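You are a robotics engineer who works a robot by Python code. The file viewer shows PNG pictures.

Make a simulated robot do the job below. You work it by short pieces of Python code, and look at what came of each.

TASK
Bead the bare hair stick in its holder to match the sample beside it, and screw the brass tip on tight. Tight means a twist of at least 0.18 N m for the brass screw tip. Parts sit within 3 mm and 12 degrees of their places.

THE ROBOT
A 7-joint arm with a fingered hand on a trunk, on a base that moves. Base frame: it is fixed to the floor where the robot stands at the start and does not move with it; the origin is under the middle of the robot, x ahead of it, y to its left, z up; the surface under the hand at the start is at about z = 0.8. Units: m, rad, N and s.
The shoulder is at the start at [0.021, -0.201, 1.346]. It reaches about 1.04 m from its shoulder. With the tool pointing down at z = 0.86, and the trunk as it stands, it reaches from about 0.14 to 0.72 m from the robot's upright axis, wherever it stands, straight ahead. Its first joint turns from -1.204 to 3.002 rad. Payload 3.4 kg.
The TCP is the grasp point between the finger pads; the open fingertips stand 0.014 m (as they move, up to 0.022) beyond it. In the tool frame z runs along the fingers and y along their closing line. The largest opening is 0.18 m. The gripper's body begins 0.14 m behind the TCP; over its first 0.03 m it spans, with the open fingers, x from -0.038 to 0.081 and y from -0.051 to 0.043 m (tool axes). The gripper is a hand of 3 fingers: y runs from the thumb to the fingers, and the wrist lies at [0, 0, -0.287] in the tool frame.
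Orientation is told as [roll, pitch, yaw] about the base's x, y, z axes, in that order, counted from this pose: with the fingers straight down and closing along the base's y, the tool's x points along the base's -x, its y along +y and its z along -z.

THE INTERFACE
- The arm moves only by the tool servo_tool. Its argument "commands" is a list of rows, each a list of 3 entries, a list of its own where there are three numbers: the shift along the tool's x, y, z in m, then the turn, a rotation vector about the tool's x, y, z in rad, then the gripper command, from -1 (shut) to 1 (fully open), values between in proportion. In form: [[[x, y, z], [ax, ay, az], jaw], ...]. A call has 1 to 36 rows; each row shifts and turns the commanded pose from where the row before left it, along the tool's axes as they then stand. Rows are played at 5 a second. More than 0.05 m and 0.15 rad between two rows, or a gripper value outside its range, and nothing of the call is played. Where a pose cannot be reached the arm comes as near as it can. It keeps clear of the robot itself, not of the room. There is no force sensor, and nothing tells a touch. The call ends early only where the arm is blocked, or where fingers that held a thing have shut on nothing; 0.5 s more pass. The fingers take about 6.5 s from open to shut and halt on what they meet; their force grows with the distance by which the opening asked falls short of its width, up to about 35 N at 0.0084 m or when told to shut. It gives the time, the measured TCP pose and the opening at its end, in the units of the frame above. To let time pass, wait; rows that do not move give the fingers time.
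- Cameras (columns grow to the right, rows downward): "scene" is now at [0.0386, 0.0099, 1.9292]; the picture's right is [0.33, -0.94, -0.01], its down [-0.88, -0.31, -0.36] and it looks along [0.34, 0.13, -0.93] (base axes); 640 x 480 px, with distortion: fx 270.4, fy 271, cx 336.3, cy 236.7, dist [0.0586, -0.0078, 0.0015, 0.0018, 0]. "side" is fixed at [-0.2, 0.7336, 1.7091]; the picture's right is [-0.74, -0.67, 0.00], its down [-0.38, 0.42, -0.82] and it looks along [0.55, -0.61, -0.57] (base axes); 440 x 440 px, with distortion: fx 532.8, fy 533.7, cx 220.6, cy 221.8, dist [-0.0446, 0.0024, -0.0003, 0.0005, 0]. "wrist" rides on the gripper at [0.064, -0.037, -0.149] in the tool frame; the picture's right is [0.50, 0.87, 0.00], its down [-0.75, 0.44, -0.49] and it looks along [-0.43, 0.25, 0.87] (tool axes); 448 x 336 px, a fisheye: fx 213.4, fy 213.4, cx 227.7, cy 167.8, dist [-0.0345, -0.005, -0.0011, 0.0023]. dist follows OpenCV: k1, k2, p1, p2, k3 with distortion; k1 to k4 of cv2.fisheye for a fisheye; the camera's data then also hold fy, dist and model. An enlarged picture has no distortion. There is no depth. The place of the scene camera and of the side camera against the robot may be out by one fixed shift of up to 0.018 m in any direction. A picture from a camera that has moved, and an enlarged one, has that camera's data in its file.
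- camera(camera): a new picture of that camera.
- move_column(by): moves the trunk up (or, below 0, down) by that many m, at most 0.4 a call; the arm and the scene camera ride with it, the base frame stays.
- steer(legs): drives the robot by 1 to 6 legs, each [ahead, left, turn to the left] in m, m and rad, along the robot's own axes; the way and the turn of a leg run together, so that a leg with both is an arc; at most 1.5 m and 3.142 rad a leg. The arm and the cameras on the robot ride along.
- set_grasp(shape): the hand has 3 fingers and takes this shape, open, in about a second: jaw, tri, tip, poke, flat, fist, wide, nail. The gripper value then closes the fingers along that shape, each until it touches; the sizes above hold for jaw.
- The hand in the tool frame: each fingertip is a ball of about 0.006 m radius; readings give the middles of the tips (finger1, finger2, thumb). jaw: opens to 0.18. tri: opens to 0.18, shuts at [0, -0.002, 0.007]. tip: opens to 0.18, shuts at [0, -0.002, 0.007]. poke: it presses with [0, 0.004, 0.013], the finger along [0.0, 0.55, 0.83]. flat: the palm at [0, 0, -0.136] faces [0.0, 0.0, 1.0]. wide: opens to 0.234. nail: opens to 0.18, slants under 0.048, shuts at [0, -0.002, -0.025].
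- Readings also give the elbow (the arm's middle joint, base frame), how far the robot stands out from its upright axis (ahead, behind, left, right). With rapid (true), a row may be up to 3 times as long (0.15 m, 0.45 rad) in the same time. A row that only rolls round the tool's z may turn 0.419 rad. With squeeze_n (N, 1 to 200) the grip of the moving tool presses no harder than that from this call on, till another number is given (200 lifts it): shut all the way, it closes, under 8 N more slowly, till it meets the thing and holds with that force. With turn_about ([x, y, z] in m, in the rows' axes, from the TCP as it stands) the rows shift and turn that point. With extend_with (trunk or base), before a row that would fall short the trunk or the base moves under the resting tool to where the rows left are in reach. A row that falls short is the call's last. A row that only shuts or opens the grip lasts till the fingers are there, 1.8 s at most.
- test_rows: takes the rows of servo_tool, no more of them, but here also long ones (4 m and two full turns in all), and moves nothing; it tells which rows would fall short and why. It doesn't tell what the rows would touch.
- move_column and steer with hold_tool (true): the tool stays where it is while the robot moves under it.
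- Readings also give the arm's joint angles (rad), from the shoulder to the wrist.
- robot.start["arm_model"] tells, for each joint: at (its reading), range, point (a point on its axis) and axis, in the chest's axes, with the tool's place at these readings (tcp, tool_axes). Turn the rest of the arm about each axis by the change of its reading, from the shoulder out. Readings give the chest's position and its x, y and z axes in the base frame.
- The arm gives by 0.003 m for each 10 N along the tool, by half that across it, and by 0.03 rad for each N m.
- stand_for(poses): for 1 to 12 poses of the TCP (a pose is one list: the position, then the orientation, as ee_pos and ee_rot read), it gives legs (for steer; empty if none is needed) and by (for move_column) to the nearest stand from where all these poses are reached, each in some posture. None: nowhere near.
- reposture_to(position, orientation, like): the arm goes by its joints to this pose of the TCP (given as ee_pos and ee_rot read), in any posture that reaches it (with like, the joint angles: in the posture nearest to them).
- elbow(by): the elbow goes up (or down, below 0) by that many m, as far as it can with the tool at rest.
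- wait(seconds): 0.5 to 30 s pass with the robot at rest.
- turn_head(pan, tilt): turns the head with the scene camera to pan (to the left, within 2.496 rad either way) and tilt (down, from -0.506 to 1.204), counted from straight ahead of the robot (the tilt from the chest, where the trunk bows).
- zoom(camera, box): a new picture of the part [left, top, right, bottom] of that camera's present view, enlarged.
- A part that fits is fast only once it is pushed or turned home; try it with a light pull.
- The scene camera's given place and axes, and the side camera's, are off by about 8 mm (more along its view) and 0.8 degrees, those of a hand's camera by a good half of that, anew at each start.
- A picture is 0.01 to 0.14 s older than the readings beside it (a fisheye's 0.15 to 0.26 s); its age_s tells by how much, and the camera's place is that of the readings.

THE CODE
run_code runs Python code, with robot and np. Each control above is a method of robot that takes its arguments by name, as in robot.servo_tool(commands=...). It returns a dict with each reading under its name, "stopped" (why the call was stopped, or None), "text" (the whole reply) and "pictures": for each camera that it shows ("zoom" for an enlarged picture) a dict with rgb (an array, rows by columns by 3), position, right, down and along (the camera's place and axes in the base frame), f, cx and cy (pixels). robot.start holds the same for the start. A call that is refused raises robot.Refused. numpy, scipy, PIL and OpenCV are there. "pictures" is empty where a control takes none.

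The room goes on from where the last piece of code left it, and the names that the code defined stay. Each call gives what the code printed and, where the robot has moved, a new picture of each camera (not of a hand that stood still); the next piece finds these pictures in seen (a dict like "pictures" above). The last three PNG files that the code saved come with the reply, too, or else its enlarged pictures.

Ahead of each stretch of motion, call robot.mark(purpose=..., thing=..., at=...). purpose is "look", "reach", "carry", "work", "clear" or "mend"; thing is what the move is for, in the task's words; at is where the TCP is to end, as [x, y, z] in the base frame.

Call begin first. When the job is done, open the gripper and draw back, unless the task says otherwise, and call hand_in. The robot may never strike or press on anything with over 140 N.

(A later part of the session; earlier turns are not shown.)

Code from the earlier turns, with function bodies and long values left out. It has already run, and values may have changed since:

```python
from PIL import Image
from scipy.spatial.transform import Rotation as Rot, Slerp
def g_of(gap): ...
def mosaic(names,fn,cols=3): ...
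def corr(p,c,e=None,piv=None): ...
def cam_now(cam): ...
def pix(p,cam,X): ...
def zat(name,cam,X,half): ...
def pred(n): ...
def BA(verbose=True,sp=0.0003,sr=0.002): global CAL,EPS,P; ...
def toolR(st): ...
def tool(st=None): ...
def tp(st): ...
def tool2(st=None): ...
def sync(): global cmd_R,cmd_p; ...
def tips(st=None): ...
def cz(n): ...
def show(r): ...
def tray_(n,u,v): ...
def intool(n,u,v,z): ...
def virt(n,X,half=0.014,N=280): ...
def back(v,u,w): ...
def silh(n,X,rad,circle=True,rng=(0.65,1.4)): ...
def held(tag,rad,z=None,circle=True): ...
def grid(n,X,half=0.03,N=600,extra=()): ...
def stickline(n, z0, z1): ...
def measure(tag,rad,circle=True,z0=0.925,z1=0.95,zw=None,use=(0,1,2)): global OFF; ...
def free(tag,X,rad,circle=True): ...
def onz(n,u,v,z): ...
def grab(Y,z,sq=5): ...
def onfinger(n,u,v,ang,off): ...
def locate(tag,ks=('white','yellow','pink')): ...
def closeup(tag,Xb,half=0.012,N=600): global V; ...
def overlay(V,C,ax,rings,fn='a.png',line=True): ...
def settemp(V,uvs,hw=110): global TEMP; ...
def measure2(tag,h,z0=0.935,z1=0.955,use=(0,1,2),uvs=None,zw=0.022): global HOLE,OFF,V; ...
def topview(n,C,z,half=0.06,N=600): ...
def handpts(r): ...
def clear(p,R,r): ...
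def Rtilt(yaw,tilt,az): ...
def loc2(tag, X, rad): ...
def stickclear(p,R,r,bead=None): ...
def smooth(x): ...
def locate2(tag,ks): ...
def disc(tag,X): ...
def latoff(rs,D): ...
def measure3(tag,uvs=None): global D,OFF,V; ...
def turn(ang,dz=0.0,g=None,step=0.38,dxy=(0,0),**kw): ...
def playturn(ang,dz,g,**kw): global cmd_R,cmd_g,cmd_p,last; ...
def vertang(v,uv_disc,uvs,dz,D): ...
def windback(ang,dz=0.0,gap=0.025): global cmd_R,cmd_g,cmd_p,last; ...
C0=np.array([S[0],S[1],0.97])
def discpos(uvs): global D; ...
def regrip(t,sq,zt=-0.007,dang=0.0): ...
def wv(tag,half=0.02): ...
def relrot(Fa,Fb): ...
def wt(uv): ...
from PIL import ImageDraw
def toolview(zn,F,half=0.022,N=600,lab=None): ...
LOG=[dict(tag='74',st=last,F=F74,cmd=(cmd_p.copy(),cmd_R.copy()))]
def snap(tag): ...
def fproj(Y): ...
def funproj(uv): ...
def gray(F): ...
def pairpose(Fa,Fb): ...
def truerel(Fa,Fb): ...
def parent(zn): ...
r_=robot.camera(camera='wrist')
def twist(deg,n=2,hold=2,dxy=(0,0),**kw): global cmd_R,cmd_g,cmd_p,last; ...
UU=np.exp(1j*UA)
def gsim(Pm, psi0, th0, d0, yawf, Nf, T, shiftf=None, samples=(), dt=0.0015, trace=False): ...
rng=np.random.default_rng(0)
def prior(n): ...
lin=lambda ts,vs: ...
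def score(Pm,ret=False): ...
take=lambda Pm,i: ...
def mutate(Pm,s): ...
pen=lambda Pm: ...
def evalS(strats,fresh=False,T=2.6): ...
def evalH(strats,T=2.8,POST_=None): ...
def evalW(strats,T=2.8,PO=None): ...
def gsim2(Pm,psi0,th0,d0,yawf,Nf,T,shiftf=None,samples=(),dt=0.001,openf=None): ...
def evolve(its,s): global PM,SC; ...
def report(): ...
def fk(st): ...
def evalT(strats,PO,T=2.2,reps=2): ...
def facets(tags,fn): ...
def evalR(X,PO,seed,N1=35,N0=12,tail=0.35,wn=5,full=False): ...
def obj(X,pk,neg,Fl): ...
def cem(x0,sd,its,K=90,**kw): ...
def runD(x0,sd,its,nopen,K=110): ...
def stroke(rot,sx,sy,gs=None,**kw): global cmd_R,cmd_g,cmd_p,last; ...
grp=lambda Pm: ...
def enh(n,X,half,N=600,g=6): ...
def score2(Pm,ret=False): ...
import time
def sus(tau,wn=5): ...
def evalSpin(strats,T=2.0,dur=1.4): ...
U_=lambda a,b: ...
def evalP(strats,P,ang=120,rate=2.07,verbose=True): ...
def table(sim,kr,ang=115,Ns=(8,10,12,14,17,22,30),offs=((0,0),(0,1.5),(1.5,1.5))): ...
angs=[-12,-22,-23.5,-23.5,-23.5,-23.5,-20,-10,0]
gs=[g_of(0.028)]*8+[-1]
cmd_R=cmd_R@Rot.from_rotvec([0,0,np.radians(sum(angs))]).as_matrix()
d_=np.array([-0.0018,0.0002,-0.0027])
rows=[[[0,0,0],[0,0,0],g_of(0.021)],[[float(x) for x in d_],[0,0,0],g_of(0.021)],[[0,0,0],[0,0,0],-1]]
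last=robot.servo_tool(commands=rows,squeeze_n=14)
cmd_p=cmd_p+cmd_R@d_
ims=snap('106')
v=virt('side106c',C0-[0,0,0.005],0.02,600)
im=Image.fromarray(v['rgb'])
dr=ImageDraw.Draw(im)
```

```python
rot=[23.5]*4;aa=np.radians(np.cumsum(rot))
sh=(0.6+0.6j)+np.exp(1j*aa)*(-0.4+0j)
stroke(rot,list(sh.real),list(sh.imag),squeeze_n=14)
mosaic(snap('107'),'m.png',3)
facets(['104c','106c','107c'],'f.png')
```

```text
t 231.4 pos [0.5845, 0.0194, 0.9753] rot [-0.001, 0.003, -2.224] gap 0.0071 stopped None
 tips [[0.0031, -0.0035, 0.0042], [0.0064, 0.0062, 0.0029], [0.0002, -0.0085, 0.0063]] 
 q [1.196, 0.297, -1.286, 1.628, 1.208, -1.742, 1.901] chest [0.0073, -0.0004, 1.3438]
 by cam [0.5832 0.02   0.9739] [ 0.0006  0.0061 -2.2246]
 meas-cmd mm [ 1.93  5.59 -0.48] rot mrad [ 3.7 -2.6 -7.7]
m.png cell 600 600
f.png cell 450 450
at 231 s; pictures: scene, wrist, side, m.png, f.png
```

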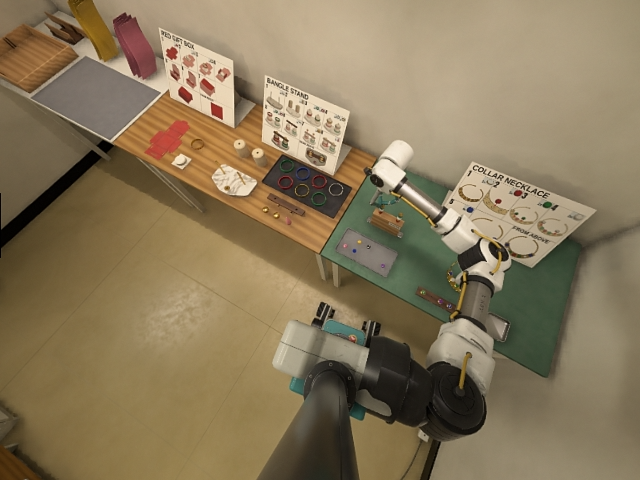

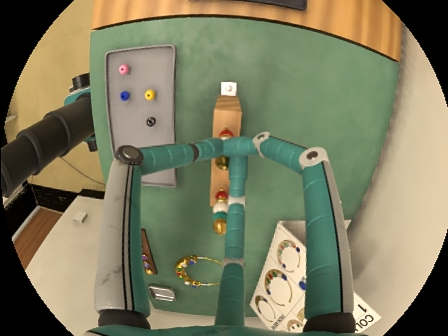

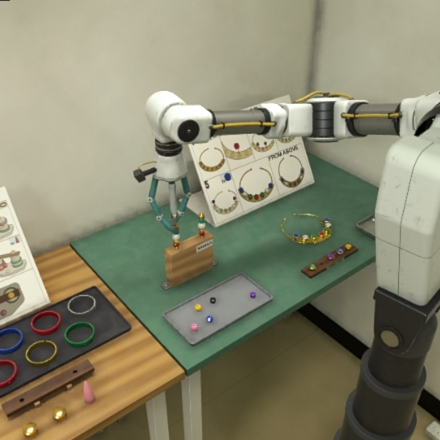

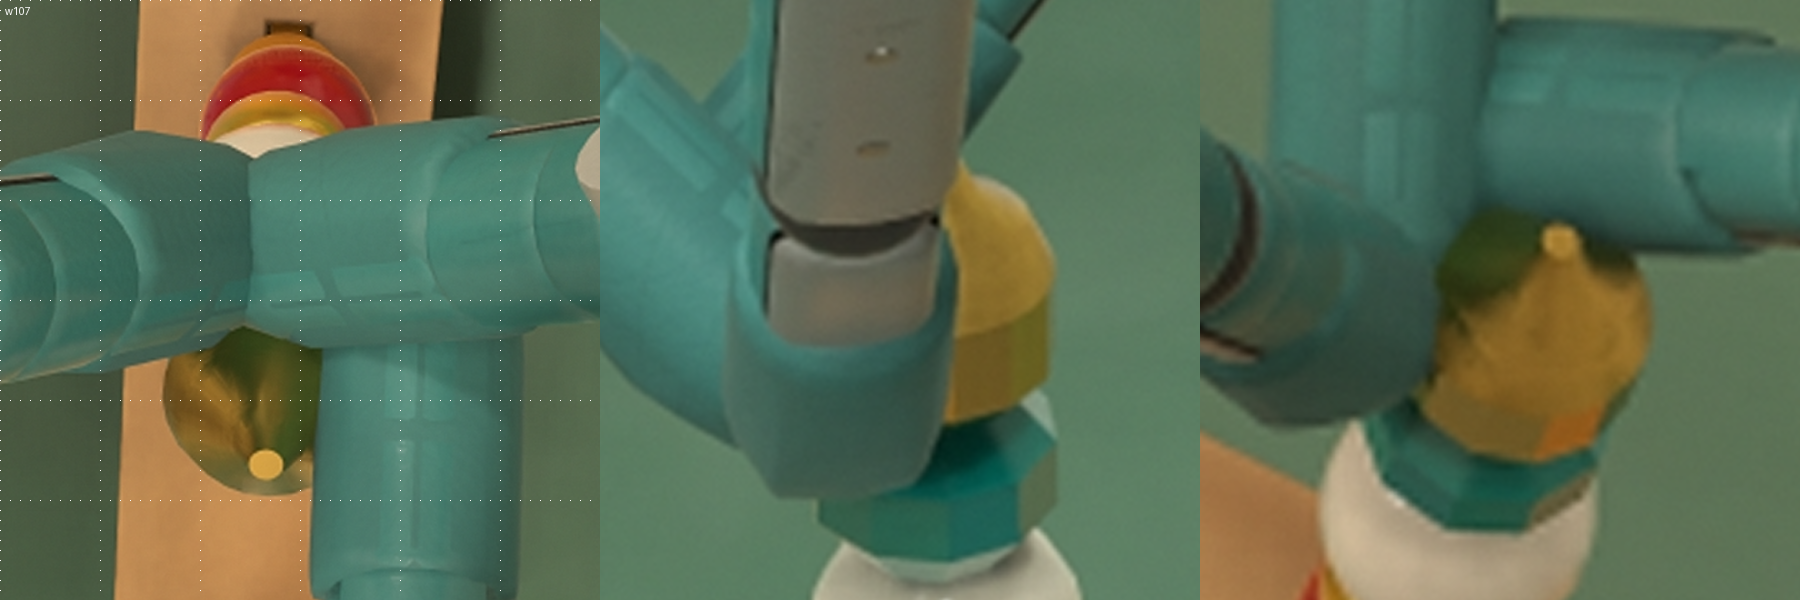

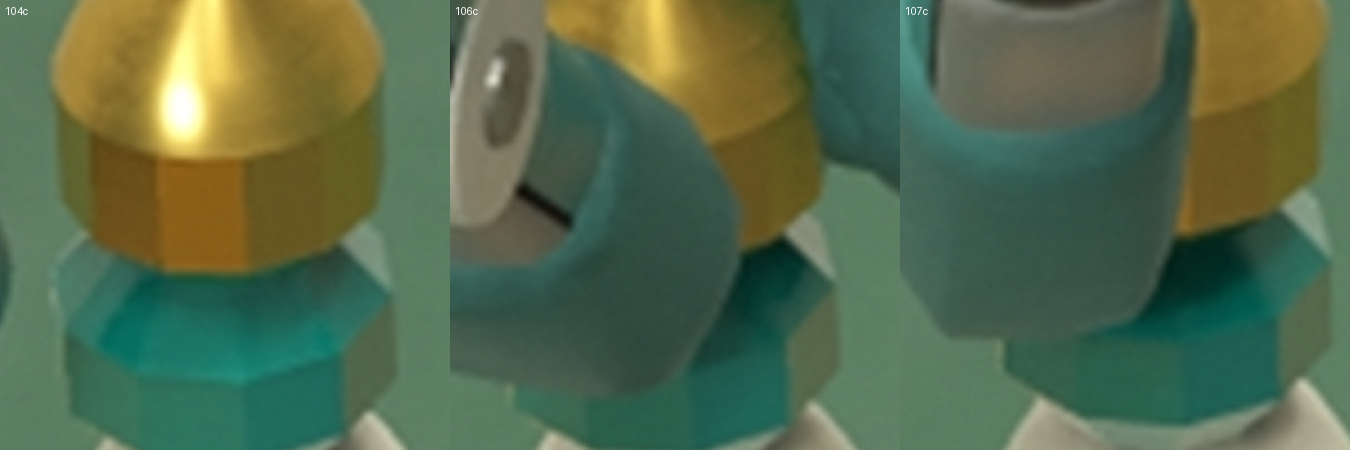

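```python
UUc=UU.astype('complex64')[:,None]
def g7(Pm,th0,d0,yawf,Nf,T,shiftf=None,samples=(),dt=0.002,eps=0.55+1.2j):
    f=lambda k:Pm[k].astype('float32')
    kl,kr,mu,cf,cj,ns,gI,amin,mix,rel,rb,tilt,vm,cm,tap,ka,ca,l0,ks,ts,gam=[f(k) for k in 'kl kr mu cf cj ns gI amin mix rel rb tilt vm cm tap ka ca l0 ks ts gam'.split()]
    n=len(kl);t0=np.radians(f('t0'));lt=l0/t0;Rt=7.9
    c=np.zeros(n,'complex64');th=np.zeros(n,'float32')+np.float32(np.radians(th0));h0=(-np.asarray(d0)*np.ones(n)).astype('complex64');h=h0.copy();yaw=np.zeros(n,'float32');sh=c*0
    q=(c-h)/UUc;rad=(q.real+np.sqrt((Rt+rb)**2-q.imag**2)).astype('float32');tg=rad.copy();lat=rad*0;ft=rad*0
    W=np.stack([ns,ns,ns*ts]);free=np.array([1,1,0],'float32')[:,None]/cj;sym=np.array([-1,1,0],'float32')[:,None]*tilt;lev=rb-0.5
    out={};tq=[];smp=sorted(samples);J=np.complex64(1j)
    for k in range(int(T/dt)+2):
        t=k*dt
        if k%5==0:
            yc=np.float32(yawf(t-0.2));N=np.float32(Nf(t));Pn=N*W;op=N<0.1
            sc_=np.complex64(shiftf(t-0.2)) if shiftf is not None else 0
        w=(yc-yaw)*10;sh=sh+(sc_-sh)*(dt*10);E=np.cos(yaw)+J*np.sin(yaw);U=UUc*E
        q=(c-h)*U.conj();pr=rad-q.real;pl=lat-q.imag
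        s=np.maximum(-pr-tap*np.abs(pl),0);pr=pr+s;r_=np.sqrt(pr*pr+pl*pl);fn=15*np.maximum(Rt+rb-tap*s-r_,0);nl=(pr+J*pl)/r_
        ft=np.clip(ft,-mu*fn,mu*fn);Fq=(fn+J*ft)*nl;Fs=(Fq*U).sum(0);rc=r_-lev;tau=-(ft*rc).sum(0)
        ac=np.abs(c);g=np.maximum(ac+np.abs(th)*lt-l0,0)*ks
        vc=(-Fs-g*c/np.sqrt(ac*ac+0.09))/0.3;wt_=(tau-g*lt*th/np.sqrt(th*th+0.0008))/(6+0.16*lt*lt)
        vh=(Fs-ka*(h-h0-sh-eps*(E-1)))/ca
        push=kr*(rad-tg);er=Pn-(mix*fn+(1-mix)*push);er=er+cm*(er.mean(0)-er)
        tg=np.where(op,np.minimum(np.maximum(tg+14*dt,np.minimum(tg+rel*dt,rad)),20),np.maximum(tg-np.clip(gI*er/kr,-rel,vm)*dt,amin))
        vr=(Fq.real-push)/cj;vl=(Fq.imag-kl*lat+sym*push)*free
        vs=(((vh-vc)*U.conj()+vr+J*vl+J*w*(rad+s+J*lat))*nl.conj()).imag-w*lev-wt_*rc
        ft=(ft-15*dt*vs)/(1+15*dt/(cf*(1-gam+gam*fn/15+1e-3)))
        c=c+vc*dt;th=th+wt_*dt;h=h+vh*dt;rad=rad+vr*dt;lat=lat+vl*dt;yaw=yaw+w*dt
        if k%8==0: tq.append((tau,np.abs(Fs),-lat[0],-lat[1]))
        if smp and t>=smp[0]:
            z=(c-h)*E.conj();out[smp.pop(0)]=np.c_[-lat[0],-lat[1],z.real,np.degrees(th),rad[0],rad[1],rad[2],np.abs(Fs)/ka*6.7]
    return out,np.array(tq)
B7=dict(kl=(0.8,3.2,1),kr=(1.2,12,1),mu=(0.25,1.6,1),cf=(0.15,8,1),cj=(0.05,0.6,1),ns=(0.5,1.4,1),gI=(0.3,20,1),amin=(-12,3,0),mix=(0,1,0),rel=(0.3,60,1),rb=(3.8,5.6,0),tilt=(-0.02,0.06,0),vm=(4,50,1),cm=(0,1,0),tap=(0,0.4,0),ka=(3.5,7.5,0),ca=(0.25,2,1),l0=(0.4,2.2,0),ks=(8,45,1),ts=(0.9,2,1),gam=(0,1,0),t0=(3,9,0),N82=(12,35,0),N103=(20,35,0))
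for k in range(1,6): B7['x%d'%k]=(-1.2,1.2,0);B7['y%d'%k]=(-1.2,1.2,0)
K7=list(B7)
def dec(X): return {k:(np.exp(np.log(a)+X[:,i]*np.log(b/a)) if lg else a+X[:,i]*(b-a)) for i,(k,(a,b,lg)) in enumerate(B7.items())}
def clin(ts,vs): return lambda t:np.interp(t,ts,np.real(vs))+1j*np.interp(t,ts,np.imag(vs))
a103=np.radians([0,20,43,66,86]);s103=(-0.3-1.4j)+np.exp(1j*a103)*(0.3+1.4j);s103[0]=0
a107=np.radians([0,23.5,47,70.5,94]);s107=(0.6+0.6j)-0.4*np.exp(1j*a107);s107[0]=0
def score7(X,ret=False):
    Pm=dec(X);rs=[];os_=[];tqs=[];e=lambda k:Pm['x%d'%k]+1j*Pm['y%d'%k]
    def add(r,ob,sg):
        o,tq=r;tqs.append(tq);m=np.stack([o[k] for k in sorted(o)],1);os_.append(m);rs.append(((m-np.array(ob))/np.array(sg)).reshape(len(m),-1));return m
    s=[0.5,0.4,0.8,3,1.5,1.5,1.5,5]
    m=add(g7(Pm,-2,-0.3+0.5j+e(1),lin([0.7,1.1,3.2,4.0],np.radians([0,22,22,117])),lambda t:12 if t<3.2 else 17,5.0,samples=(0.6,1.85,2.85,4.95),shiftf=lambda t:(-4.2-0.5j)*np.exp(0.384j)*np.clip((t-3.2)/0.6,0,1)),[[0.6,0,-0.4,-2,12.3,13.2,10.5,2],[2.1,2.0,0.3,2.2,11.8,11,10.7,2],[1.5,1.45,0.2,2.2,11.5,11,10.7,2],[9.5,-8.8,1.3,0,0.7,2.5,8.1,46]],[s,s,s,[1.5,2,2,9,2,2,1.5,8]])
    rs.append(((m[:,2]-m[:,1])[:,:2]+0.57)/0.15)
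    add(g7(Pm,2.5,-1.0-0.3j+e(2),lin([0.9,2.3],[0,np.radians(35)]),lambda t:28,2.65,samples=(0.7,2.6)),[[0.7,1.9,-1.2,-4,11,11,11,3],[3.4,4.3,-2.2,7,9,11,11,8]],[1,1,1.5,8,3,3,2,6])
    add(g7(Pm,1.5,-0.5+1.5j+e(3),lin([0.9,1.1,1.3,1.5,3.6,3.8,4.0],np.radians([0,5,15,20,20,25.7,49.5])),lambda t:35 if t<2.3 else 0 if t<2.6 else Pm['N82'] if t<3.5 else 30,5.1,samples=(0.7,1.85,3.05,4.45,5.05)),[[0.3,0.2,-0.9,-6,11.8,13.1,9,6],[4.3,5.3,-0.4,-5,10,11.2,8.5,10],[0.2,-0.3,-1.9,7,10.4,14.1,10,3],[8.7,12.8,4,-6,0.3,7,7,25],[10.4,12.3,5.5,-6,-0.5,6,7.3,31]],[[0.6,0.6,1,9,1.5,1.5,1.5,6],[0.8,0.8,1.2,9,1.5,1.5,1.5,6],[1,1,1.5,9,1.5,1.5,1.5,6],[1.2,1.2,2,9,2,2,1.5,8],[1.2,1.2,1.5,9,2,2,1.5,6]])
    tt=0.45+0.2*np.arange(5)
    add(g7(Pm,2,0.3-1.9j+e(4),lin(tt,a103),lambda t:Pm['N103'],1.9,samples=(1.85,),shiftf=clin(tt,s103)),[[12.5,11.9,7.5,0,-0.4,2.2,8.9,40]],[1.2,1,1.2,9,2,2,1.5,7])
    tt=0.7+0.2*np.arange(5)
    add(g7(Pm,2,0.2-0.4j+e(5),lin(tt,a107),lambda t:14,2.15,samples=(2.1,),shiftf=clin(tt,s107)),[[3.6,8.3,-7.5,3,0.9,-2.4,8.5,30]],[1.2,1,1.2,9,2,2,1.5,7])
    R_=np.nan_to_num(np.concatenate(rs,1),nan=50,posinf=50,neginf=50);sc=(4*np.log1p(R_**2/4)).sum(1)+(((X[:,-10:]-0.5)*2.4/0.6)**2).sum(1)
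    return (sc,os_,tqs) if ret else sc
t0=time.time();X7=rng.uniform(0,1,(1500,len(K7)))
with np.errstate(all='ignore'): S7=score7(X7)
print(time.time()-t0,np.percentile(S7,[0,1,10,50]))
```

```text
2.2099192142486572 [194.6872 215.0371 251.8876 340.8796]
at 231 s; pictures: none, as the robot has not moved
```

```python
MUs=[0.3,0.45,0.6,0.8,1.0,1.3]*2;nI=len(MUs);lam=110;imu=K7.index('mu');D7=len(K7)
isl=[]
for j,mu_ in enumerate(MUs):
    u=np.log(mu_/0.25)/np.log(1.6/0.25);o=np.argsort(S7+200*np.abs(X7[:,imu]-u))[j//6:20:2]
    isl.append(dict(u=u,m=X7[o].mean(0),C=np.eye(D7)*0.05,bs=1e9,bx=None))
def gen7():
    Xs=[]
    for I in isl:
        X=np.clip(rng.multivariate_normal(I['m'],I['C'],lam),0,1);X[:,imu]=I['u'];Xs.append(X)
    with np.errstate(all='ignore'): sc=score7(np.concatenate(Xs)).reshape(nI,lam)
    ne=28;w=np.log(ne+0.5)-np.log(np.arange(1,ne+1));w/=w.sum()
    for I,X,s in zip(isl,Xs,sc):
        o=np.argsort(s)[:ne];d=X[o]-I['m'];I['C']=0.85*I['C']+0.15*(d.T*w)@d*1.1+np.eye(D7)*1e-5;I['m']=I['m']+w@d;I['el']=X[o];I['es']=s[o]
        if s[o[0]]<I['bs']: I['bs']=s[o[0]];I['bx']=X[o[0]]
def rep7():
    X=np.array([I['bx'] for I in isl]);sc,os_,tqs=score7(X,True);P=dec(X)
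    for j in np.argsort(sc): print(round(sc[j],1),' '.join('%s=%.2f'%(k,P[k][j]) for k in K7[:22]),'| pk',[int(sus(t[:,0])[j]) for t in tqs])
    return sc,os_,tqs
t0=time.time();g_=0
while time.time()-t0<85: gen7();g_+=1
print(g_);_=rep7()
```

```text
39
95.7 kl=2.09 kr=4.42 mu=0.45 cf=8.00 cj=0.07 ns=1.22 gI=8.85 amin=-3.45 mix=0.10 rel=7.01 rb=4.57 tilt=0.00 vm=10.93 cm=0.93 tap=0.06 ka=3.58 ca=0.51 l0=1.98 ks=37.37 ts=0.91 gam=0.39 t0=5.21 | pk [125, 36, 32, 86, 76]
97.6 kl=1.96 kr=4.23 mu=0.45 cf=5.17 cj=0.05 ns=1.21 gI=20.00 amin=-1.12 mix=0.09 rel=22.99 rb=4.58 tilt=-0.01 vm=14.91 cm=0.51 tap=0.33 ka=4.09 ca=0.39 l0=1.30 ks=30.59 ts=1.00 gam=0.55 t0=3.36 | pk [112, 4, 43, 47, 105]
98.0 kl=1.86 kr=4.36 mu=0.60 cf=3.80 cj=0.10 ns=1.08 gI=20.00 amin=-2.71 mix=0.26 rel=21.54 rb=4.17 tilt=-0.01 vm=10.49 cm=0.95 tap=0.11 ka=3.65 ca=0.54 l0=2.03 ks=18.07 ts=1.02 gam=0.95 t0=3.65 | pk [138, 26, 38, 103, 95]
103.7 kl=2.11 kr=3.72 mu=0.60 cf=6.90 cj=0.12 ns=1.30 gI=20.00 amin=-4.02 mix=0.25 rel=35.76 rb=3.80 tilt=-0.01 vm=11.89 cm=1.00 tap=0.15 ka=3.57 ca=0.73 l0=2.02 ks=17.10 ts=0.90 gam=0.75 t0=5.61 | pk [153, 20, 51, 97, 125]
115.0 kl=1.67 kr=2.54 mu=0.30 cf=3.82 cj=0.06 ns=0.92 gI=7.81 amin=-0.42 mix=0.02 rel=12.62 rb=4.35 tilt=0.00 vm=10.69 cm=0.62 tap=0.07 ka=4.89 ca=0.60 l0=1.16 ks=25.48 ts=1.14 gam=0.39 t0=3.88 | pk [69, 23, 29, 66, 62]
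115.2 kl=1.51 kr=2.80 mu=0.30 cf=6.57 cj=0.05 ns=0.86 gI=11.37 amin=0.09 mix=0.17 rel=1.51 rb=4.37 tilt=-0.02 vm=24.60 cm=0.88 tap=0.09 ka=3.68 ca=0.40 l0=1.29 ks=27.82 ts=0.97 gam=0.71 t0=4.23 | pk [86, 28, 17, 57, 50]
118.3 kl=1.52 kr=4.67 mu=0.80 cf=4.20 cj=0.08 ns=0.81 gI=18.11 amin=-3.12 mix=0.07 rel=15.63 rb=3.94 tilt=-0.02 vm=9.69 cm=1.00 tap=0.08 ka=3.59 ca=2.00 l0=1.77 ks=37.82 ts=1.41 gam=0.75 t0=4.61 | pk [201, 34, 23, 143, 123]
119.5 kl=1.73 kr=4.02 mu=0.80 cf=4.53 cj=0.06 ns=1.00 gI=11.63 amin=-9.88 mix=0.22 rel=7.12 rb=4.34 tilt=0.01 vm=9.80 cm=1.00 tap=0.05 ka=3.50 ca=0.38 l0=1.45 ks=29.96 ts=1.01 gam=0.38 t0=4.48 | pk [208, 25, 1, 106, 137]
129.6 kl=1.28 kr=8.07 mu=1.00 cf=4.79 cj=0.05 ns=0.85 gI=20.00 amin=-1.30 mix=0.74 rel=4.98 rb=3.85 tilt=0.01 vm=7.44 cm=1.00 tap=0.19 ka=3.75 ca=0.62 l0=1.71 ks=25.07 ts=1.04 gam=0.89 t0=4.36 | pk [166, 40, 27, 188, 149]
129.6 kl=1.49 kr=7.93 mu=1.00 cf=6.82 cj=0.05 ns=1.02 gI=20.00 amin=-3.16 mix=0.75 rel=1.11 rb=4.11 tilt=-0.01 vm=10.78 cm=0.99 tap=0.08 ka=4.19 ca=0.49 l0=1.56 ks=43.89 ts=1.03 gam=0.58 t0=5.86 | pk [188, 36, 14, 124, 174]
135.5 kl=1.02 kr=3.47 mu=1.30 cf=2.06 cj=0.05 ns=0.63 gI=2.98 amin=0.38 mix=0.21 rel=3.89 rb=3.83 tilt=-0.02 vm=50.00 cm=0.88 tap=0.26 ka=3.50 ca=0.28 l0=1.21 ks=45.00 ts=1.07 gam=1.00 t0=3.52 | pk [130, 10, 0, 151, 151]
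140.5 kl=1.62 kr=3.38 mu=1.30 cf=3.87 cj=0.07 ns=0.96 gI=15.26 amin=-4.25 mix=0.81 rel=1.88 rb=4.18 tilt=-0.00 vm=10.79 cm=1.00 tap=0.11 ka=3.72 ca=0.31 l0=1.32 ks=29.32 ts=1.13 gam=0.59 t0=3.53 | pk [233, 12, 0, 119, 196]
at 231 s; pictures: none, as the robot has not moved
```

```python
t0=time.time();g_=0
while time.time()-t0<90: gen7();g_+=1
print(g_);sc,os_,tqs=rep7()
j=np.argmin(sc)
for o in os_: print(np.round(o[j],1))
```

```text
41
79.5 kl=1.62 kr=4.32 mu=0.45 cf=4.07 cj=0.09 ns=0.99 gI=20.00 amin=-0.23 mix=0.03 rel=31.79 rb=4.75 tilt=-0.01 vm=25.46 cm=0.72 tap=0.30 ka=3.59 ca=0.27 l0=1.90 ks=27.28 ts=0.99 gam=0.90 t0=4.71 | pk [111, 10, 51, 79, 79]
79.5 kl=1.80 kr=4.11 mu=0.45 cf=6.34 cj=0.06 ns=1.21 gI=16.78 amin=-1.71 mix=0.03 rel=43.27 rb=4.83 tilt=-0.01 vm=11.41 cm=1.00 tap=0.20 ka=3.91 ca=0.30 l0=2.20 ks=33.18 ts=0.96 gam=0.70 t0=5.61 | pk [103, 15, 61, 71, 84]
86.4 kl=2.00 kr=4.44 mu=0.60 cf=4.06 cj=0.09 ns=1.38 gI=20.00 amin=-4.48 mix=0.15 rel=44.67 rb=4.66 tilt=-0.02 vm=8.84 cm=0.98 tap=0.04 ka=3.51 ca=0.25 l0=1.98 ks=20.55 ts=0.93 gam=0.99 t0=4.52 | pk [147, 8, 72, 156, 110]
87.7 kl=1.80 kr=3.61 mu=0.60 cf=3.61 cj=0.06 ns=1.10 gI=18.23 amin=-3.07 mix=0.03 rel=42.41 rb=4.22 tilt=-0.02 vm=13.99 cm=0.98 tap=0.10 ka=3.71 ca=0.55 l0=2.05 ks=22.89 ts=1.00 gam=0.63 t0=4.49 | pk [134, 12, 66, 108, 95]
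97.9 kl=1.47 kr=2.25 mu=0.30 cf=3.14 cj=0.05 ns=0.81 gI=15.32 amin=-0.66 mix=0.04 rel=10.85 rb=4.64 tilt=-0.02 vm=20.18 cm=0.62 tap=0.14 ka=4.02 ca=0.37 l0=1.80 ks=28.26 ts=1.11 gam=0.69 t0=4.41 | pk [65, 12, 36, 60, 63]
99.0 kl=1.51 kr=2.42 mu=0.30 cf=3.73 cj=0.05 ns=0.78 gI=14.33 amin=-0.36 mix=0.00 rel=20.15 rb=4.37 tilt=-0.01 vm=15.77 cm=0.74 tap=0.09 ka=4.45 ca=0.45 l0=2.03 ks=24.11 ts=1.04 gam=1.00 t0=4.61 | pk [57, 28, 30, 53, 54]
107.8 kl=1.47 kr=3.61 mu=0.80 cf=2.84 cj=0.06 ns=0.78 gI=20.00 amin=-3.33 mix=0.00 rel=25.64 rb=4.18 tilt=-0.02 vm=10.66 cm=1.00 tap=0.06 ka=3.51 ca=1.92 l0=2.14 ks=35.03 ts=1.48 gam=0.86 t0=4.08 | pk [175, 25, 36, 133, 95]
110.1 kl=1.79 kr=4.35 mu=0.80 cf=5.10 cj=0.06 ns=1.10 gI=11.31 amin=-5.33 mix=0.17 rel=33.90 rb=4.30 tilt=-0.02 vm=8.43 cm=1.00 tap=0.03 ka=3.50 ca=0.59 l0=1.59 ks=37.62 ts=0.96 gam=0.13 t0=3.88 | pk [230, 19, 67, 133, 117]
118.2 kl=1.35 kr=3.80 mu=1.00 cf=2.44 cj=0.06 ns=0.89 gI=12.32 amin=-2.42 mix=0.93 rel=35.14 rb=4.18 tilt=-0.00 vm=7.64 cm=1.00 tap=0.16 ka=3.52 ca=0.56 l0=2.18 ks=45.00 ts=1.01 gam=0.90 t0=4.26 | pk [177, 7, 65, 126, 132]
122.1 kl=1.48 kr=4.69 mu=1.00 cf=3.96 cj=0.05 ns=0.83 gI=18.16 amin=-8.65 mix=1.00 rel=22.64 rb=4.21 tilt=-0.01 vm=9.58 cm=1.00 tap=0.11 ka=4.04 ca=0.73 l0=1.45 ks=29.60 ts=1.62 gam=0.69 t0=4.22 | pk [196, 12, 25, 95, 164]
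124.5 kl=1.28 kr=4.13 mu=1.30 cf=2.74 cj=0.06 ns=0.82 gI=15.86 amin=-1.71 mix=0.95 rel=31.32 rb=4.00 tilt=-0.02 vm=7.96 cm=0.99 tap=0.24 ka=3.58 ca=0.49 l0=1.18 ks=36.73 ts=1.05 gam=0.81 t0=4.20 | pk [185, 23, 56, 116, 184]
127.9 kl=0.95 kr=3.27 mu=1.30 cf=1.98 cj=0.05 ns=0.54 gI=4.85 amin=-0.11 mix=0.00 rel=23.09 rb=3.94 tilt=-0.02 vm=48.77 cm=0.96 tap=0.36 ka=3.56 ca=0.28 l0=0.89 ks=37.41 ts=1.31 gam=1.00 t0=3.00 | pk [124, 19, 36, 141, 120]
[[-0.   0.  -0.1 -2.  12.  12.2 11.4  0. ]
 [ 2.1  1.8  0.6  4.6 12.4 11.5 11.4  1.4]
 [ 1.7  1.3  0.2  4.3 12.1 11.8 11.4  1.3]
 [ 7.9  9.4 -4.7  0.1  0.4  0.2  9.1 46.4]]
[[ 0.   0.4 -1.6  1.5  9.1 11.8 11.3  0.2]
 [ 4.6  5.9 -0.7  3.7  8.9  8.9 11.4  0.2]]
[[ 0.2  0.3 -1.4  0.2  9.5 12.   9.3  0.2]
 [ 4.1  4.2 -0.1 -3.8  9.5 10.8  8.8  2.3]
 [ 2.8  2.5 -1.6  2.9 10.  13.5 10.5  2.8]
 [ 8.7 10.6  2.9 -1.2  0.2  8.2  6.3 20. ]
 [ 9.2 11.4  4.7 -0.7  0.1  6.7  5.9 23. ]]
[[11.8 14.   7.1  0.1  0.3  1.6  5.2 41.2]]
[[ 4.9  7.5 -7.6  0.   1.4  1.3  8.5 34. ]]
at 231 s; pictures: none, as the robot has not moved
```

```python
t0=time.time()
while time.time()-t0<60: gen7()
sc,os_,tqs=rep7();od=np.argsort(sc)
XB=np.array([isl[j]['bx'] for j in od]);PB=dec(XB);e=lambda k:PB['x%d'%k]+1j*PB['y%d'%k]
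tt=0.5+0.2*np.arange(7)
o,t99=g7(PB,0,1.0+0.5j,lin(tt,np.radians([0,-22,-43,-57,-47,-24,-6])),lambda t:12 if t<0.55 else 35,2.2,samples=(2.15,),shiftf=clin(tt,np.array([0,-0.5,1,3.5,5.5,7.5,8.5])+1j*np.array([0,2.5,2.5,1.5,0.8,0.2,-0.6])))
print('99',sus(t99[:,0]).round(),t99[:,0].min(0).round());print(np.round(o[2.15],1)[:4])
tt=np.r_[0.45+0.2*np.arange(5),2.4+0.2*np.arange(4)];aa=np.r_[a103,a103[-1]+np.radians([0,23,41,48])];ss=np.r_[s103,s103[-1]+np.exp(1j*a103[-1])*np.array([0,-0.1-0.5j,-0.2-1j,-0.3-1.4j])]
o,t104=g7(PB,2,0.3-1.9j+e(4),lin(tt,aa),lambda t:PB['N103'] if t<2.8 else 0,4.2,shiftf=clin(tt,ss))
print('104',sus(t104[150:,0]).round());print('92 ',sus(tqs[0][:,0])[od].round())
def plot(series,fn,W=450,H=300):
    ims=[]
    for nm,tq in series:
        im=Image.new('RGB',(W,H),'white');d=ImageDraw.Draw(im);n=len(tq);Y=lambda v:H*0.66-v*0.55
        for v in (0,180,-100,100): d.line([(0,Y(v)),(W,Y(v))],fill=(0,0,0) if v in(0,180) else (200,200,200))
        for j in range(min(6,tq.shape[2])):
            d.line([(i*W/n,Y(float(tq[i,0,j]))) for i in range(n)],fill=[(255,0,0),(255,120,0),(0,150,0),(0,200,200),(0,0,255),(150,0,200)][j])
            d.line([(i*W/n,Y(float(tq[i,1,j]))) for i in range(n)],fill=(160,160,160))
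        d.text((5,5),nm+' %.1fs'%(n*0.016),fill=(0,0,0));ims.append(im)
    mosaic(ims,fn,3)
plot([('92',tqs[0][:,:,od]),('slow',tqs[1][:,:,od]),('83',tqs[2][:,:,od]),('103/104',t104),('107',tqs[4][:,:,od]),('99',t99)],'p.png')
```

```text
74.7 kl=1.57 kr=4.07 mu=0.45 cf=3.26 cj=0.08 ns=1.01 gI=20.00 amin=-0.53 mix=0.04 rel=39.57 rb=4.75 tilt=-0.02 vm=38.97 cm=0.83 tap=0.29 ka=3.79 ca=0.25 l0=1.99 ks=28.92 ts=0.99 gam=1.00 t0=3.57 | pk [99, 9, 50, 76, 74]
75.8 kl=1.68 kr=4.02 mu=0.45 cf=6.17 cj=0.05 ns=1.18 gI=19.12 amin=-1.76 mix=0.00 rel=42.95 rb=4.80 tilt=-0.02 vm=13.39 cm=1.00 tap=0.18 ka=3.78 ca=0.29 l0=2.02 ks=39.11 ts=0.97 gam=0.92 t0=5.72 | pk [91, 20, 56, 48, 79]
81.9 kl=1.74 kr=4.22 mu=0.60 cf=3.21 cj=0.07 ns=1.26 gI=15.89 amin=-2.90 mix=0.02 rel=43.83 rb=4.62 tilt=-0.02 vm=8.76 cm=0.99 tap=0.10 ka=3.50 ca=0.25 l0=2.02 ks=26.93 ts=0.95 gam=0.91 t0=3.68 | pk [124, 8, 59, 142, 109]
82.3 kl=1.75 kr=3.87 mu=0.60 cf=3.30 cj=0.06 ns=1.22 gI=17.73 amin=-4.46 mix=0.14 rel=46.05 rb=4.51 tilt=-0.02 vm=12.23 cm=1.00 tap=0.14 ka=3.73 ca=0.48 l0=2.20 ks=23.90 ts=0.93 gam=0.71 t0=3.70 | pk [120, 7, 60, 98, 103]
88.7 kl=1.32 kr=2.31 mu=0.30 cf=4.35 cj=0.05 ns=0.72 gI=16.67 amin=-0.87 mix=0.03 rel=16.50 rb=4.63 tilt=0.01 vm=22.00 cm=0.66 tap=0.03 ka=3.52 ca=0.34 l0=1.95 ks=16.60 ts=1.12 gam=1.00 t0=5.07 | pk [66, 22, 25, 52, 55]
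92.9 kl=1.54 kr=2.68 mu=0.30 cf=3.65 cj=0.05 ns=0.82 gI=19.73 amin=-0.05 mix=0.00 rel=17.49 rb=4.80 tilt=-0.01 vm=25.79 cm=0.55 tap=0.10 ka=4.11 ca=0.28 l0=2.10 ks=27.60 ts=1.07 gam=0.77 t0=4.19 | pk [65, 19, 36, 63, 61]
101.3 kl=1.60 kr=3.84 mu=0.80 cf=1.83 cj=0.06 ns=0.89 gI=18.55 amin=-3.46 mix=0.02 rel=44.64 rb=4.35 tilt=-0.01 vm=8.75 cm=1.00 tap=0.07 ka=3.50 ca=1.32 l0=2.08 ks=42.70 ts=1.67 gam=0.95 t0=3.00 | pk [162, 0, 68, 115, 108]
107.4 kl=1.93 kr=4.30 mu=0.80 cf=5.41 cj=0.05 ns=1.28 gI=9.90 amin=-4.45 mix=0.40 rel=39.62 rb=4.53 tilt=-0.02 vm=8.74 cm=1.00 tap=0.02 ka=3.58 ca=0.38 l0=1.70 ks=45.00 ts=0.92 gam=0.39 t0=4.65 | pk [221, 7, 75, 138, 126]
113.5 kl=1.44 kr=3.94 mu=1.00 cf=2.24 cj=0.06 ns=0.88 gI=14.66 amin=-3.27 mix=0.91 rel=36.47 rb=3.98 tilt=-0.02 vm=8.89 cm=1.00 tap=0.10 ka=3.50 ca=0.66 l0=1.87 ks=35.43 ts=1.12 gam=0.95 t0=3.38 | pk [183, 15, 63, 91, 123]
115.4 kl=1.31 kr=3.87 mu=1.00 cf=2.45 cj=0.05 ns=0.74 gI=15.59 amin=-2.55 mix=0.88 rel=35.30 rb=3.90 tilt=-0.01 vm=8.05 cm=1.00 tap=0.12 ka=3.50 ca=1.05 l0=1.95 ks=22.99 ts=1.54 gam=0.85 t0=3.23 | pk [181, 15, 60, 108, 120]
118.6 kl=1.24 kr=4.21 mu=1.30 cf=2.21 cj=0.06 ns=0.83 gI=16.39 amin=-2.10 mix=0.97 rel=36.36 rb=3.93 tilt=-0.02 vm=8.27 cm=0.99 tap=0.20 ka=3.55 ca=0.29 l0=1.25 ks=36.16 ts=1.16 gam=0.98 t0=3.44 | pk [162, 20, 51, 73, 160]
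126.8 kl=0.88 kr=3.34 mu=1.30 cf=1.73 cj=0.05 ns=0.54 gI=4.83 amin=0.15 mix=0.00 rel=25.01 rb=3.80 tilt=-0.02 vm=33.05 cm=0.92 tap=0.28 ka=3.57 ca=0.32 l0=0.92 ks=41.32 ts=1.25 gam=1.00 t0=3.01 | pk [115, 18, 45, 115, 118]
99 [130. 140. 195. 206.  81.  87. 254. 172. 226. 223. 252. 221.] [ -20.  -47.  -81.  -48.  -30.  -29.  -64. -100.  -67.  -73.  -61.  -58.]
[[  0.9  -8.3  -9.9  -0.   -0.1  -0.1   0.3  26.8]
 [  1.   -8.8 -10.1  -0.   -1.4  -0.8  -0.7  30.1]
 [ -2.9  -3.9   0.3   0.5  10.2   8.7   8.5  36.8]
 [ -6.6 -13.9 -11.6   0.2   1.5  -2.3  -3.3  10.9]]
104 [117. 118. 262. 241.  72.  73. 247. 312. 298. 321. 383. 275.]
92  [ 99.  91. 125. 121.  66.  65. 162. 221. 184. 182. 162. 115.]
p.png cell 450 300
at 231 s; pictures: p.png
```

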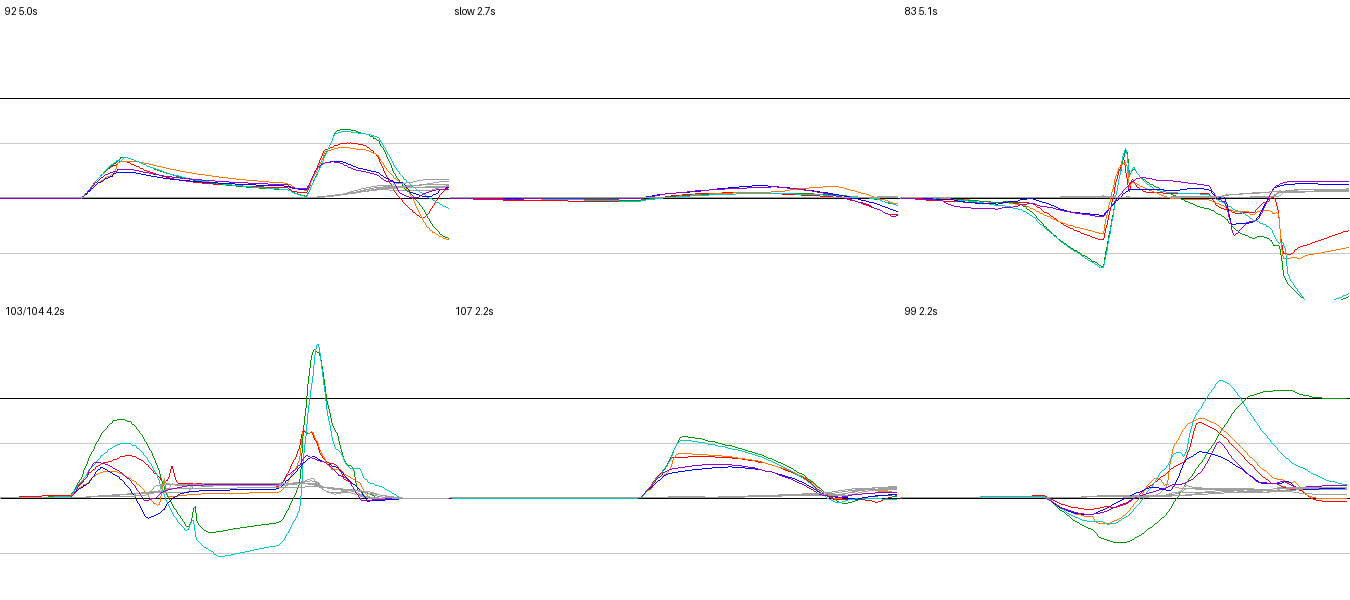

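```python
sel=[(od[0],4),(od[1],4),(od[2],2),(od[3],2),(od[6],1),(od[7],1),(od[8],1),(od[9],1)]
XQ=np.concatenate([isl[j]['el'][:k] for j,k in sel]);PQ=dec(XQ);mQ=len(XQ)
def rowsf(ts,V):
    def f(t):
        i=int(np.clip(np.searchsorted(ts,t)-1,0,len(ts)-2));u=np.clip((t-ts[i])/(ts[i+1]-ts[i]),0,1);return V[i]*(1-u)+V[i+1]*u
    return f
def evalX(X,nA,nB,seed=0,reps=1,ret=False,noise=0.7):
    # X: rot[nr], ox[nr], oy[nr] (offsets in the turning tool frame), NA, NB, topen
    nr=nA+nB;K=len(X);m_=mQ*reps;A=np.repeat(X,m_,0);Pm=take(PQ,np.tile(np.arange(mQ),K*reps));r_=np.random.default_rng(seed)
    e=np.tile(r_.normal(0,noise,m_)+1j*r_.normal(0,noise,m_),K)
    ang=np.radians(np.cumsum(A[:,:nr],1)).T;of=(A[:,nr:2*nr]+1j*A[:,2*nr:3*nr]).T*np.exp(1j*ang);z=ang[:1]*0
    tB=0.5+0.2*nA+(0.65 if nA else 0)
    ts=np.r_[0.5+0.2*np.arange(nA+1),tB+1e-6+0.2*np.arange(nB+1)]
    ex=lambda V:np.concatenate([z,V[:nA],V[nA-1:nA] if nA else z,V[nA:]])
    NA,NB,to=A[:,-3],A[:,-2],tB+0.2*np.round(A[:,-1])+0.15
    o,tq=g7(Pm,2,e,rowsf(ts,ex(ang)),lambda t:NA if t<tB+0.1 else np.where(t<to,NB,0),ts[-1]+0.9,shiftf=rowsf(ts,ex(of)),eps=0)
    tau=tq[:,0];pk=sus(tau,7);ip=tau.argmax(0);aft=np.where(np.arange(len(tau))[:,None]>ip,tau,0).min(0)
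    R=[x.reshape(K,m_) for x in (pk,aft,tau.min(0),tq[:,1].max(0))]
    return (R,tq) if ret else R
def objX(X,R,nr,FL=45):
    pk,aft,neg,F=R
    sm=sum((np.diff(np.c_[X[:,:1]*0,X[:,i*nr:(i+1)*nr]],axis=1)**2).sum(1)*w for i,w in ((0,0.002),(1,0.05),(2,0.05)))
    return (np.minimum(pk,230)+0.15*np.minimum(pk,300)-np.maximum(-aft-60,0)-0.5*np.maximum(-neg-110,0)-4*np.maximum(F-FL,0)).mean(1)-sm
def cemX(x0,sd,nA,nB,secs,K=90,FL=45):
    nr=nA+nB;t0=time.time();i=0;C=np.diag(sd**2)
    while time.time()-t0<secs:
        X=rng.multivariate_normal(x0,C,K);X[:,:nr]=np.clip(X[:,:nr],-25.5,25.5);X[:,-3:-1]=np.clip(X[:,-3:-1],8,35);X[:,-1]=np.clip(X[:,-1],0,nB-1)
        with np.errstate(all='ignore'): J=np.nan_to_num(objX(X,evalX(X,nA,nB,i),nr,FL),nan=-999)
        el=X[np.argsort(-J)[:18]];d=el-x0;C=0.85*C+0.15*d.T@d/len(d);x0=el.mean(0);i+=1
    R,tq=evalX(x0[None],nA,nB,999,4,True);pk,aft,neg,F=R
    print(i,'its rot',np.round(x0[:nr]),'\n ox',np.round(x0[nr:2*nr],1),'\n oy',np.round(x0[2*nr:3*nr],1),'N,open',np.round(x0[-3:],1),'\n pk by model',np.median(pk.reshape(4,mQ),0).round(),'P',(pk>180).mean(),'aft',np.percentile(aft,[10,50]).round(),'neg',np.percentile(neg,[10,50]).round(),'F',np.percentile(F,[50,90]).round())
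    return x0,tq
def init(rot,ox,oy,NA,NB,to): 
    nr=len(rot);return np.r_[rot,np.ones(nr)*ox,np.ones(nr)*oy,NA,NB,to].astype(float),np.r_[[8]*nr,[2.5]*(2*nr),5,4,1.2]
xI,tI=cemX(*init([-18,-18,-18,0,0,10,25,25,25,25],np.array([1,2,3,4,4,4,4,3,2,0]),0,12,35,5),3,7,45)
xW,tW=cemX(*init([25]*10,np.array([0,0,0,2,4,6,6,6,6,4]),0,20,35,8),0,10,45)
plot([('iris',tI[:,:,::3]),('wound',tW[:,:,::3])],'p.png')
```

```text
91 its rot [-10. -22. -12.  -1.  -2.  -3.  18.  18.  13.  14.] 
 ox [-1.7 -4.  -1.6  5.9 10.9 12.5 12.   8.2  5.4  1.8] 
 oy [-1.6 -4.  -3.5  0.2  0.3 -0.8 -1.7 -0.7 -2.3 -1.9] N,open [ 9.7 34.   5.5] 
 pk by model [214. 225. 131. 184. 211. 199. 254. 227. 233. 216. 281. 267. 215. 250. 270. 253.] P 0.859375 aft [-25.  -0.] neg [-95. -74.] F [29. 33.]
95 its rot [14. 19. 21. 17. 17. 20. 21. 12. 18. 18.] 
 ox [ 0.4 -0.6 -2.2 -3.8 -1.7  2.6  5.7  6.   2.7  2.4] 
 oy [ 0.5  0.6 -0.8 -3.  -4.1 -2.  -4.  -8.2 -8.  -7.1] N,open [22.9 34.6  8.8] 
 pk by model [186. 211. 168. 163. 208. 216. 216. 214. 262. 297. 275. 264. 343. 354. 394. 420.] P 0.828125 aft [-3.  0.] neg [-118.  -73.] F [39. 43.]
p.png cell 450 300
at 231 s; pictures: p.png
```

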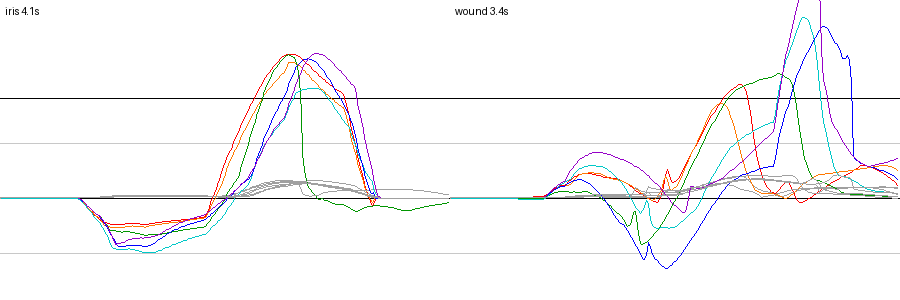

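```python
def evalY(X,nr=4,seed=0,reps=1,ret=False):
    K=len(X);m_=mQ*reps;A=np.repeat(X,m_,0);Pm=take(PQ,np.tile(np.arange(mQ),K*reps));n=len(A)
    ang=a107[-1]+np.radians(np.cumsum(A[:,:nr],1)).T;of=s107[-1]+(A[:,nr:2*nr]+1j*A[:,2*nr:3*nr]).T*np.exp(1j*a107[-1])
    tB=2.6;ts=np.r_[0.7+0.2*np.arange(5),tB+0.2*np.arange(nr+1)];o1=np.ones((1,n))
    ang=np.concatenate([np.r_[a107,a107[-1]][:,None]*o1,ang]);of=np.concatenate([np.r_[s107,s107[-1]][:,None]*o1,of])
    NB,to=A[:,-2],tB+0.2*np.round(A[:,-1])+0.15
    o,tq=g7(Pm,2,0.2-0.4j+Pm['x5']+1j*Pm['y5'],rowsf(ts,ang),lambda t:14 if t<tB+0.1 else np.where(t<to,NB,0),ts[-1]+0.9,shiftf=rowsf(ts,of))
    tq=tq[160:];tau=tq[:,0];pk=sus(tau,7);ip=tau.argmax(0);aft=np.where(np.arange(len(tau))[:,None]>ip,tau,0).min(0)
    R=[x.reshape(K,m_) for x in (pk,aft,tau.min(0),tq[:,1].max(0))]
    return (R,tq) if ret else R
nr=4;x0=np.r_[[10,20,20,15],[0]*8,14,20,3].astype(float);C=np.diag(np.r_[[7]*4,[3]*8,1,6,1]**2.);t0=time.time()
while time.time()-t0<40:
    X=rng.multivariate_normal(x0,C,80);X[:,:nr]=np.clip(X[:,:nr],-25,25);X[:,:nr]*=np.minimum(1,64/np.maximum(X[:,:nr].sum(1),1))[:,None];X[:,-2]=np.clip(X[:,-2],8,35);X[:,-1]=np.clip(X[:,-1],0,nr-1);X[:,2*nr-1]=np.clip(X[:,2*nr-1],-3,3);X[:,3*nr-1]=np.clip(X[:,3*nr-1],-3,3)
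    J=objX(X,evalY(X),nr,42);el=X[np.argsort(-J)[:16]];d=el-x0;C=0.8*C+0.2*d.T@d/len(d);x0=el.mean(0)
R,tq=evalY(x0[None],ret=True);print(np.round(x0,1));[print(r.round()) for r in R];xY=x0
R0_,tq0=evalY(np.r_[[22,22,18,0],[0]*8,14,14,1][None].astype(float),ret=True);[print(r.round()) for r in R0_]
plot([('opt',tq[:,:,::3]),('plain',tq0[:,:,::3])],'p.png')
r_=robot.camera(camera='side');print(r_['time'],r_['fingertips'],r_['ee_pos'],r_["joints allow a turn about the tool's z of"])
```

```text
[24.9 25.  19.1 -5.2 -5.7 -8.6 -8.9 -2.9  2.4  3.5  1.4  1.6  9.8 21.8  2.9]
[[149. 164. 157. 147. 150. 153. 156. 152. 190. 178. 167. 188. 241. 251. 254. 255.]]
[[ -0.  -0.  -0.  -0.  -8.  -9.  -0.  -2.  -0. -21. -29.  -0.   0.   0.  -0.  -0.]]
[[ -0.  -0.  -0.  -0.  -8.  -9.  -0.  -2.  -0. -21. -29.  -0. -54. -48. -51. -42.]]
[[40. 43. 44. 38. 42. 41. 43. 43. 42. 42. 43. 42. 33. 33. 32. 28.]]
[[ 66.  77.  73.  65.  61.  65.  63.  60.  70.  55.  54.  66. 111.  87.  95.  99.]]
[[-0. -0. -0. -0. -0. -0. -0. -0. -0. -0. -0. -0. -0. -0. -0. -0.]]
[[ -0.  -0.  -0.  -0.  -0.  -0.  -0.  -0.  -0.  -0.  -0.  -0. -51. -38. -31. -20.]]
[[25. 27. 26. 23. 26. 26. 28. 28. 26. 26. 28. 25. 21. 20. 19. 20.]]
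p.png cell 450 300
Traceback (most recent call last):
  File "code171", line 18, in <module>
    r_=robot.camera(camera='side');print(r_['time'],r_['fingertips'],r_['ee_pos'],r_["joints allow a turn about the tool's z of"])
                                         ~~^^^^^^^^
KeyError: 'time'
at 231 s; pictures: p.png
```

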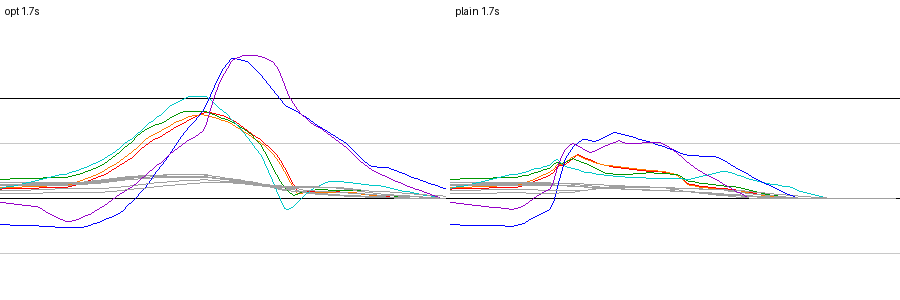

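```python
robot.mark(purpose='mend',thing='brass screw tip',at=[float(x) for x in cmd_p])
last=robot.servo_tool(commands=[[[0,0,0],[0,0,0],g_of(0.025)]]);cmd_g=g_of(0.025);show(last)
def sidegrid(t):
    v=virt('side'+t+'c',C0-[0,0,0.005],0.02,600);im=Image.fromarray(v['rgb']);dr=ImageDraw.Draw(im)
    for k in range(0,600,100):
        for j in range(0,600,10): dr.point([(k,j),(j,k)],fill=(255,255,255))
    L=[l for l in LOG if l['tag']==t][0];p,R=tool2(L['st']);print(t,p.round(4),'finger px',[(np.array([v['right'],v['down']])@R@(np.array(x)-[0,0,0.007])*15000).round().tolist() for x in L['st']['fingertips']])
    return im
ims=snap('108');mosaic([ims[0],sidegrid('108'),ims[2]],'m.png',3)
```

```text
t 232.5 pos [0.5824, 0.0152, 0.9751] rot [0.0, 0.0, -2.219] gap 0.0259 stopped None
 tips [[0.0157, 0.0087, 0.0067], [-0.0168, 0.0099, 0.0068], [-0.0001, -0.0192, 0.0074]] 
 q [1.197, 0.297, -1.288, 1.625, 1.211, -1.749, 1.895] chest [0.0063, -0.0048, 1.3435]
 by cam [0.5825 0.0125 0.9744] [ 0.0007 -0.0003 -2.2202]
 meas-cmd mm [ 0.51 -0.26 -0.33] rot mrad [-0.3 -0.2 -3. ]
108 [0.5824 0.0139 0.9748] finger px [[-249.0, -54.0], [232.0, -114.0], [36.0, 170.0]]
m.png cell 600 600
at 233 s; pictures: scene, wrist, side, m.png
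```

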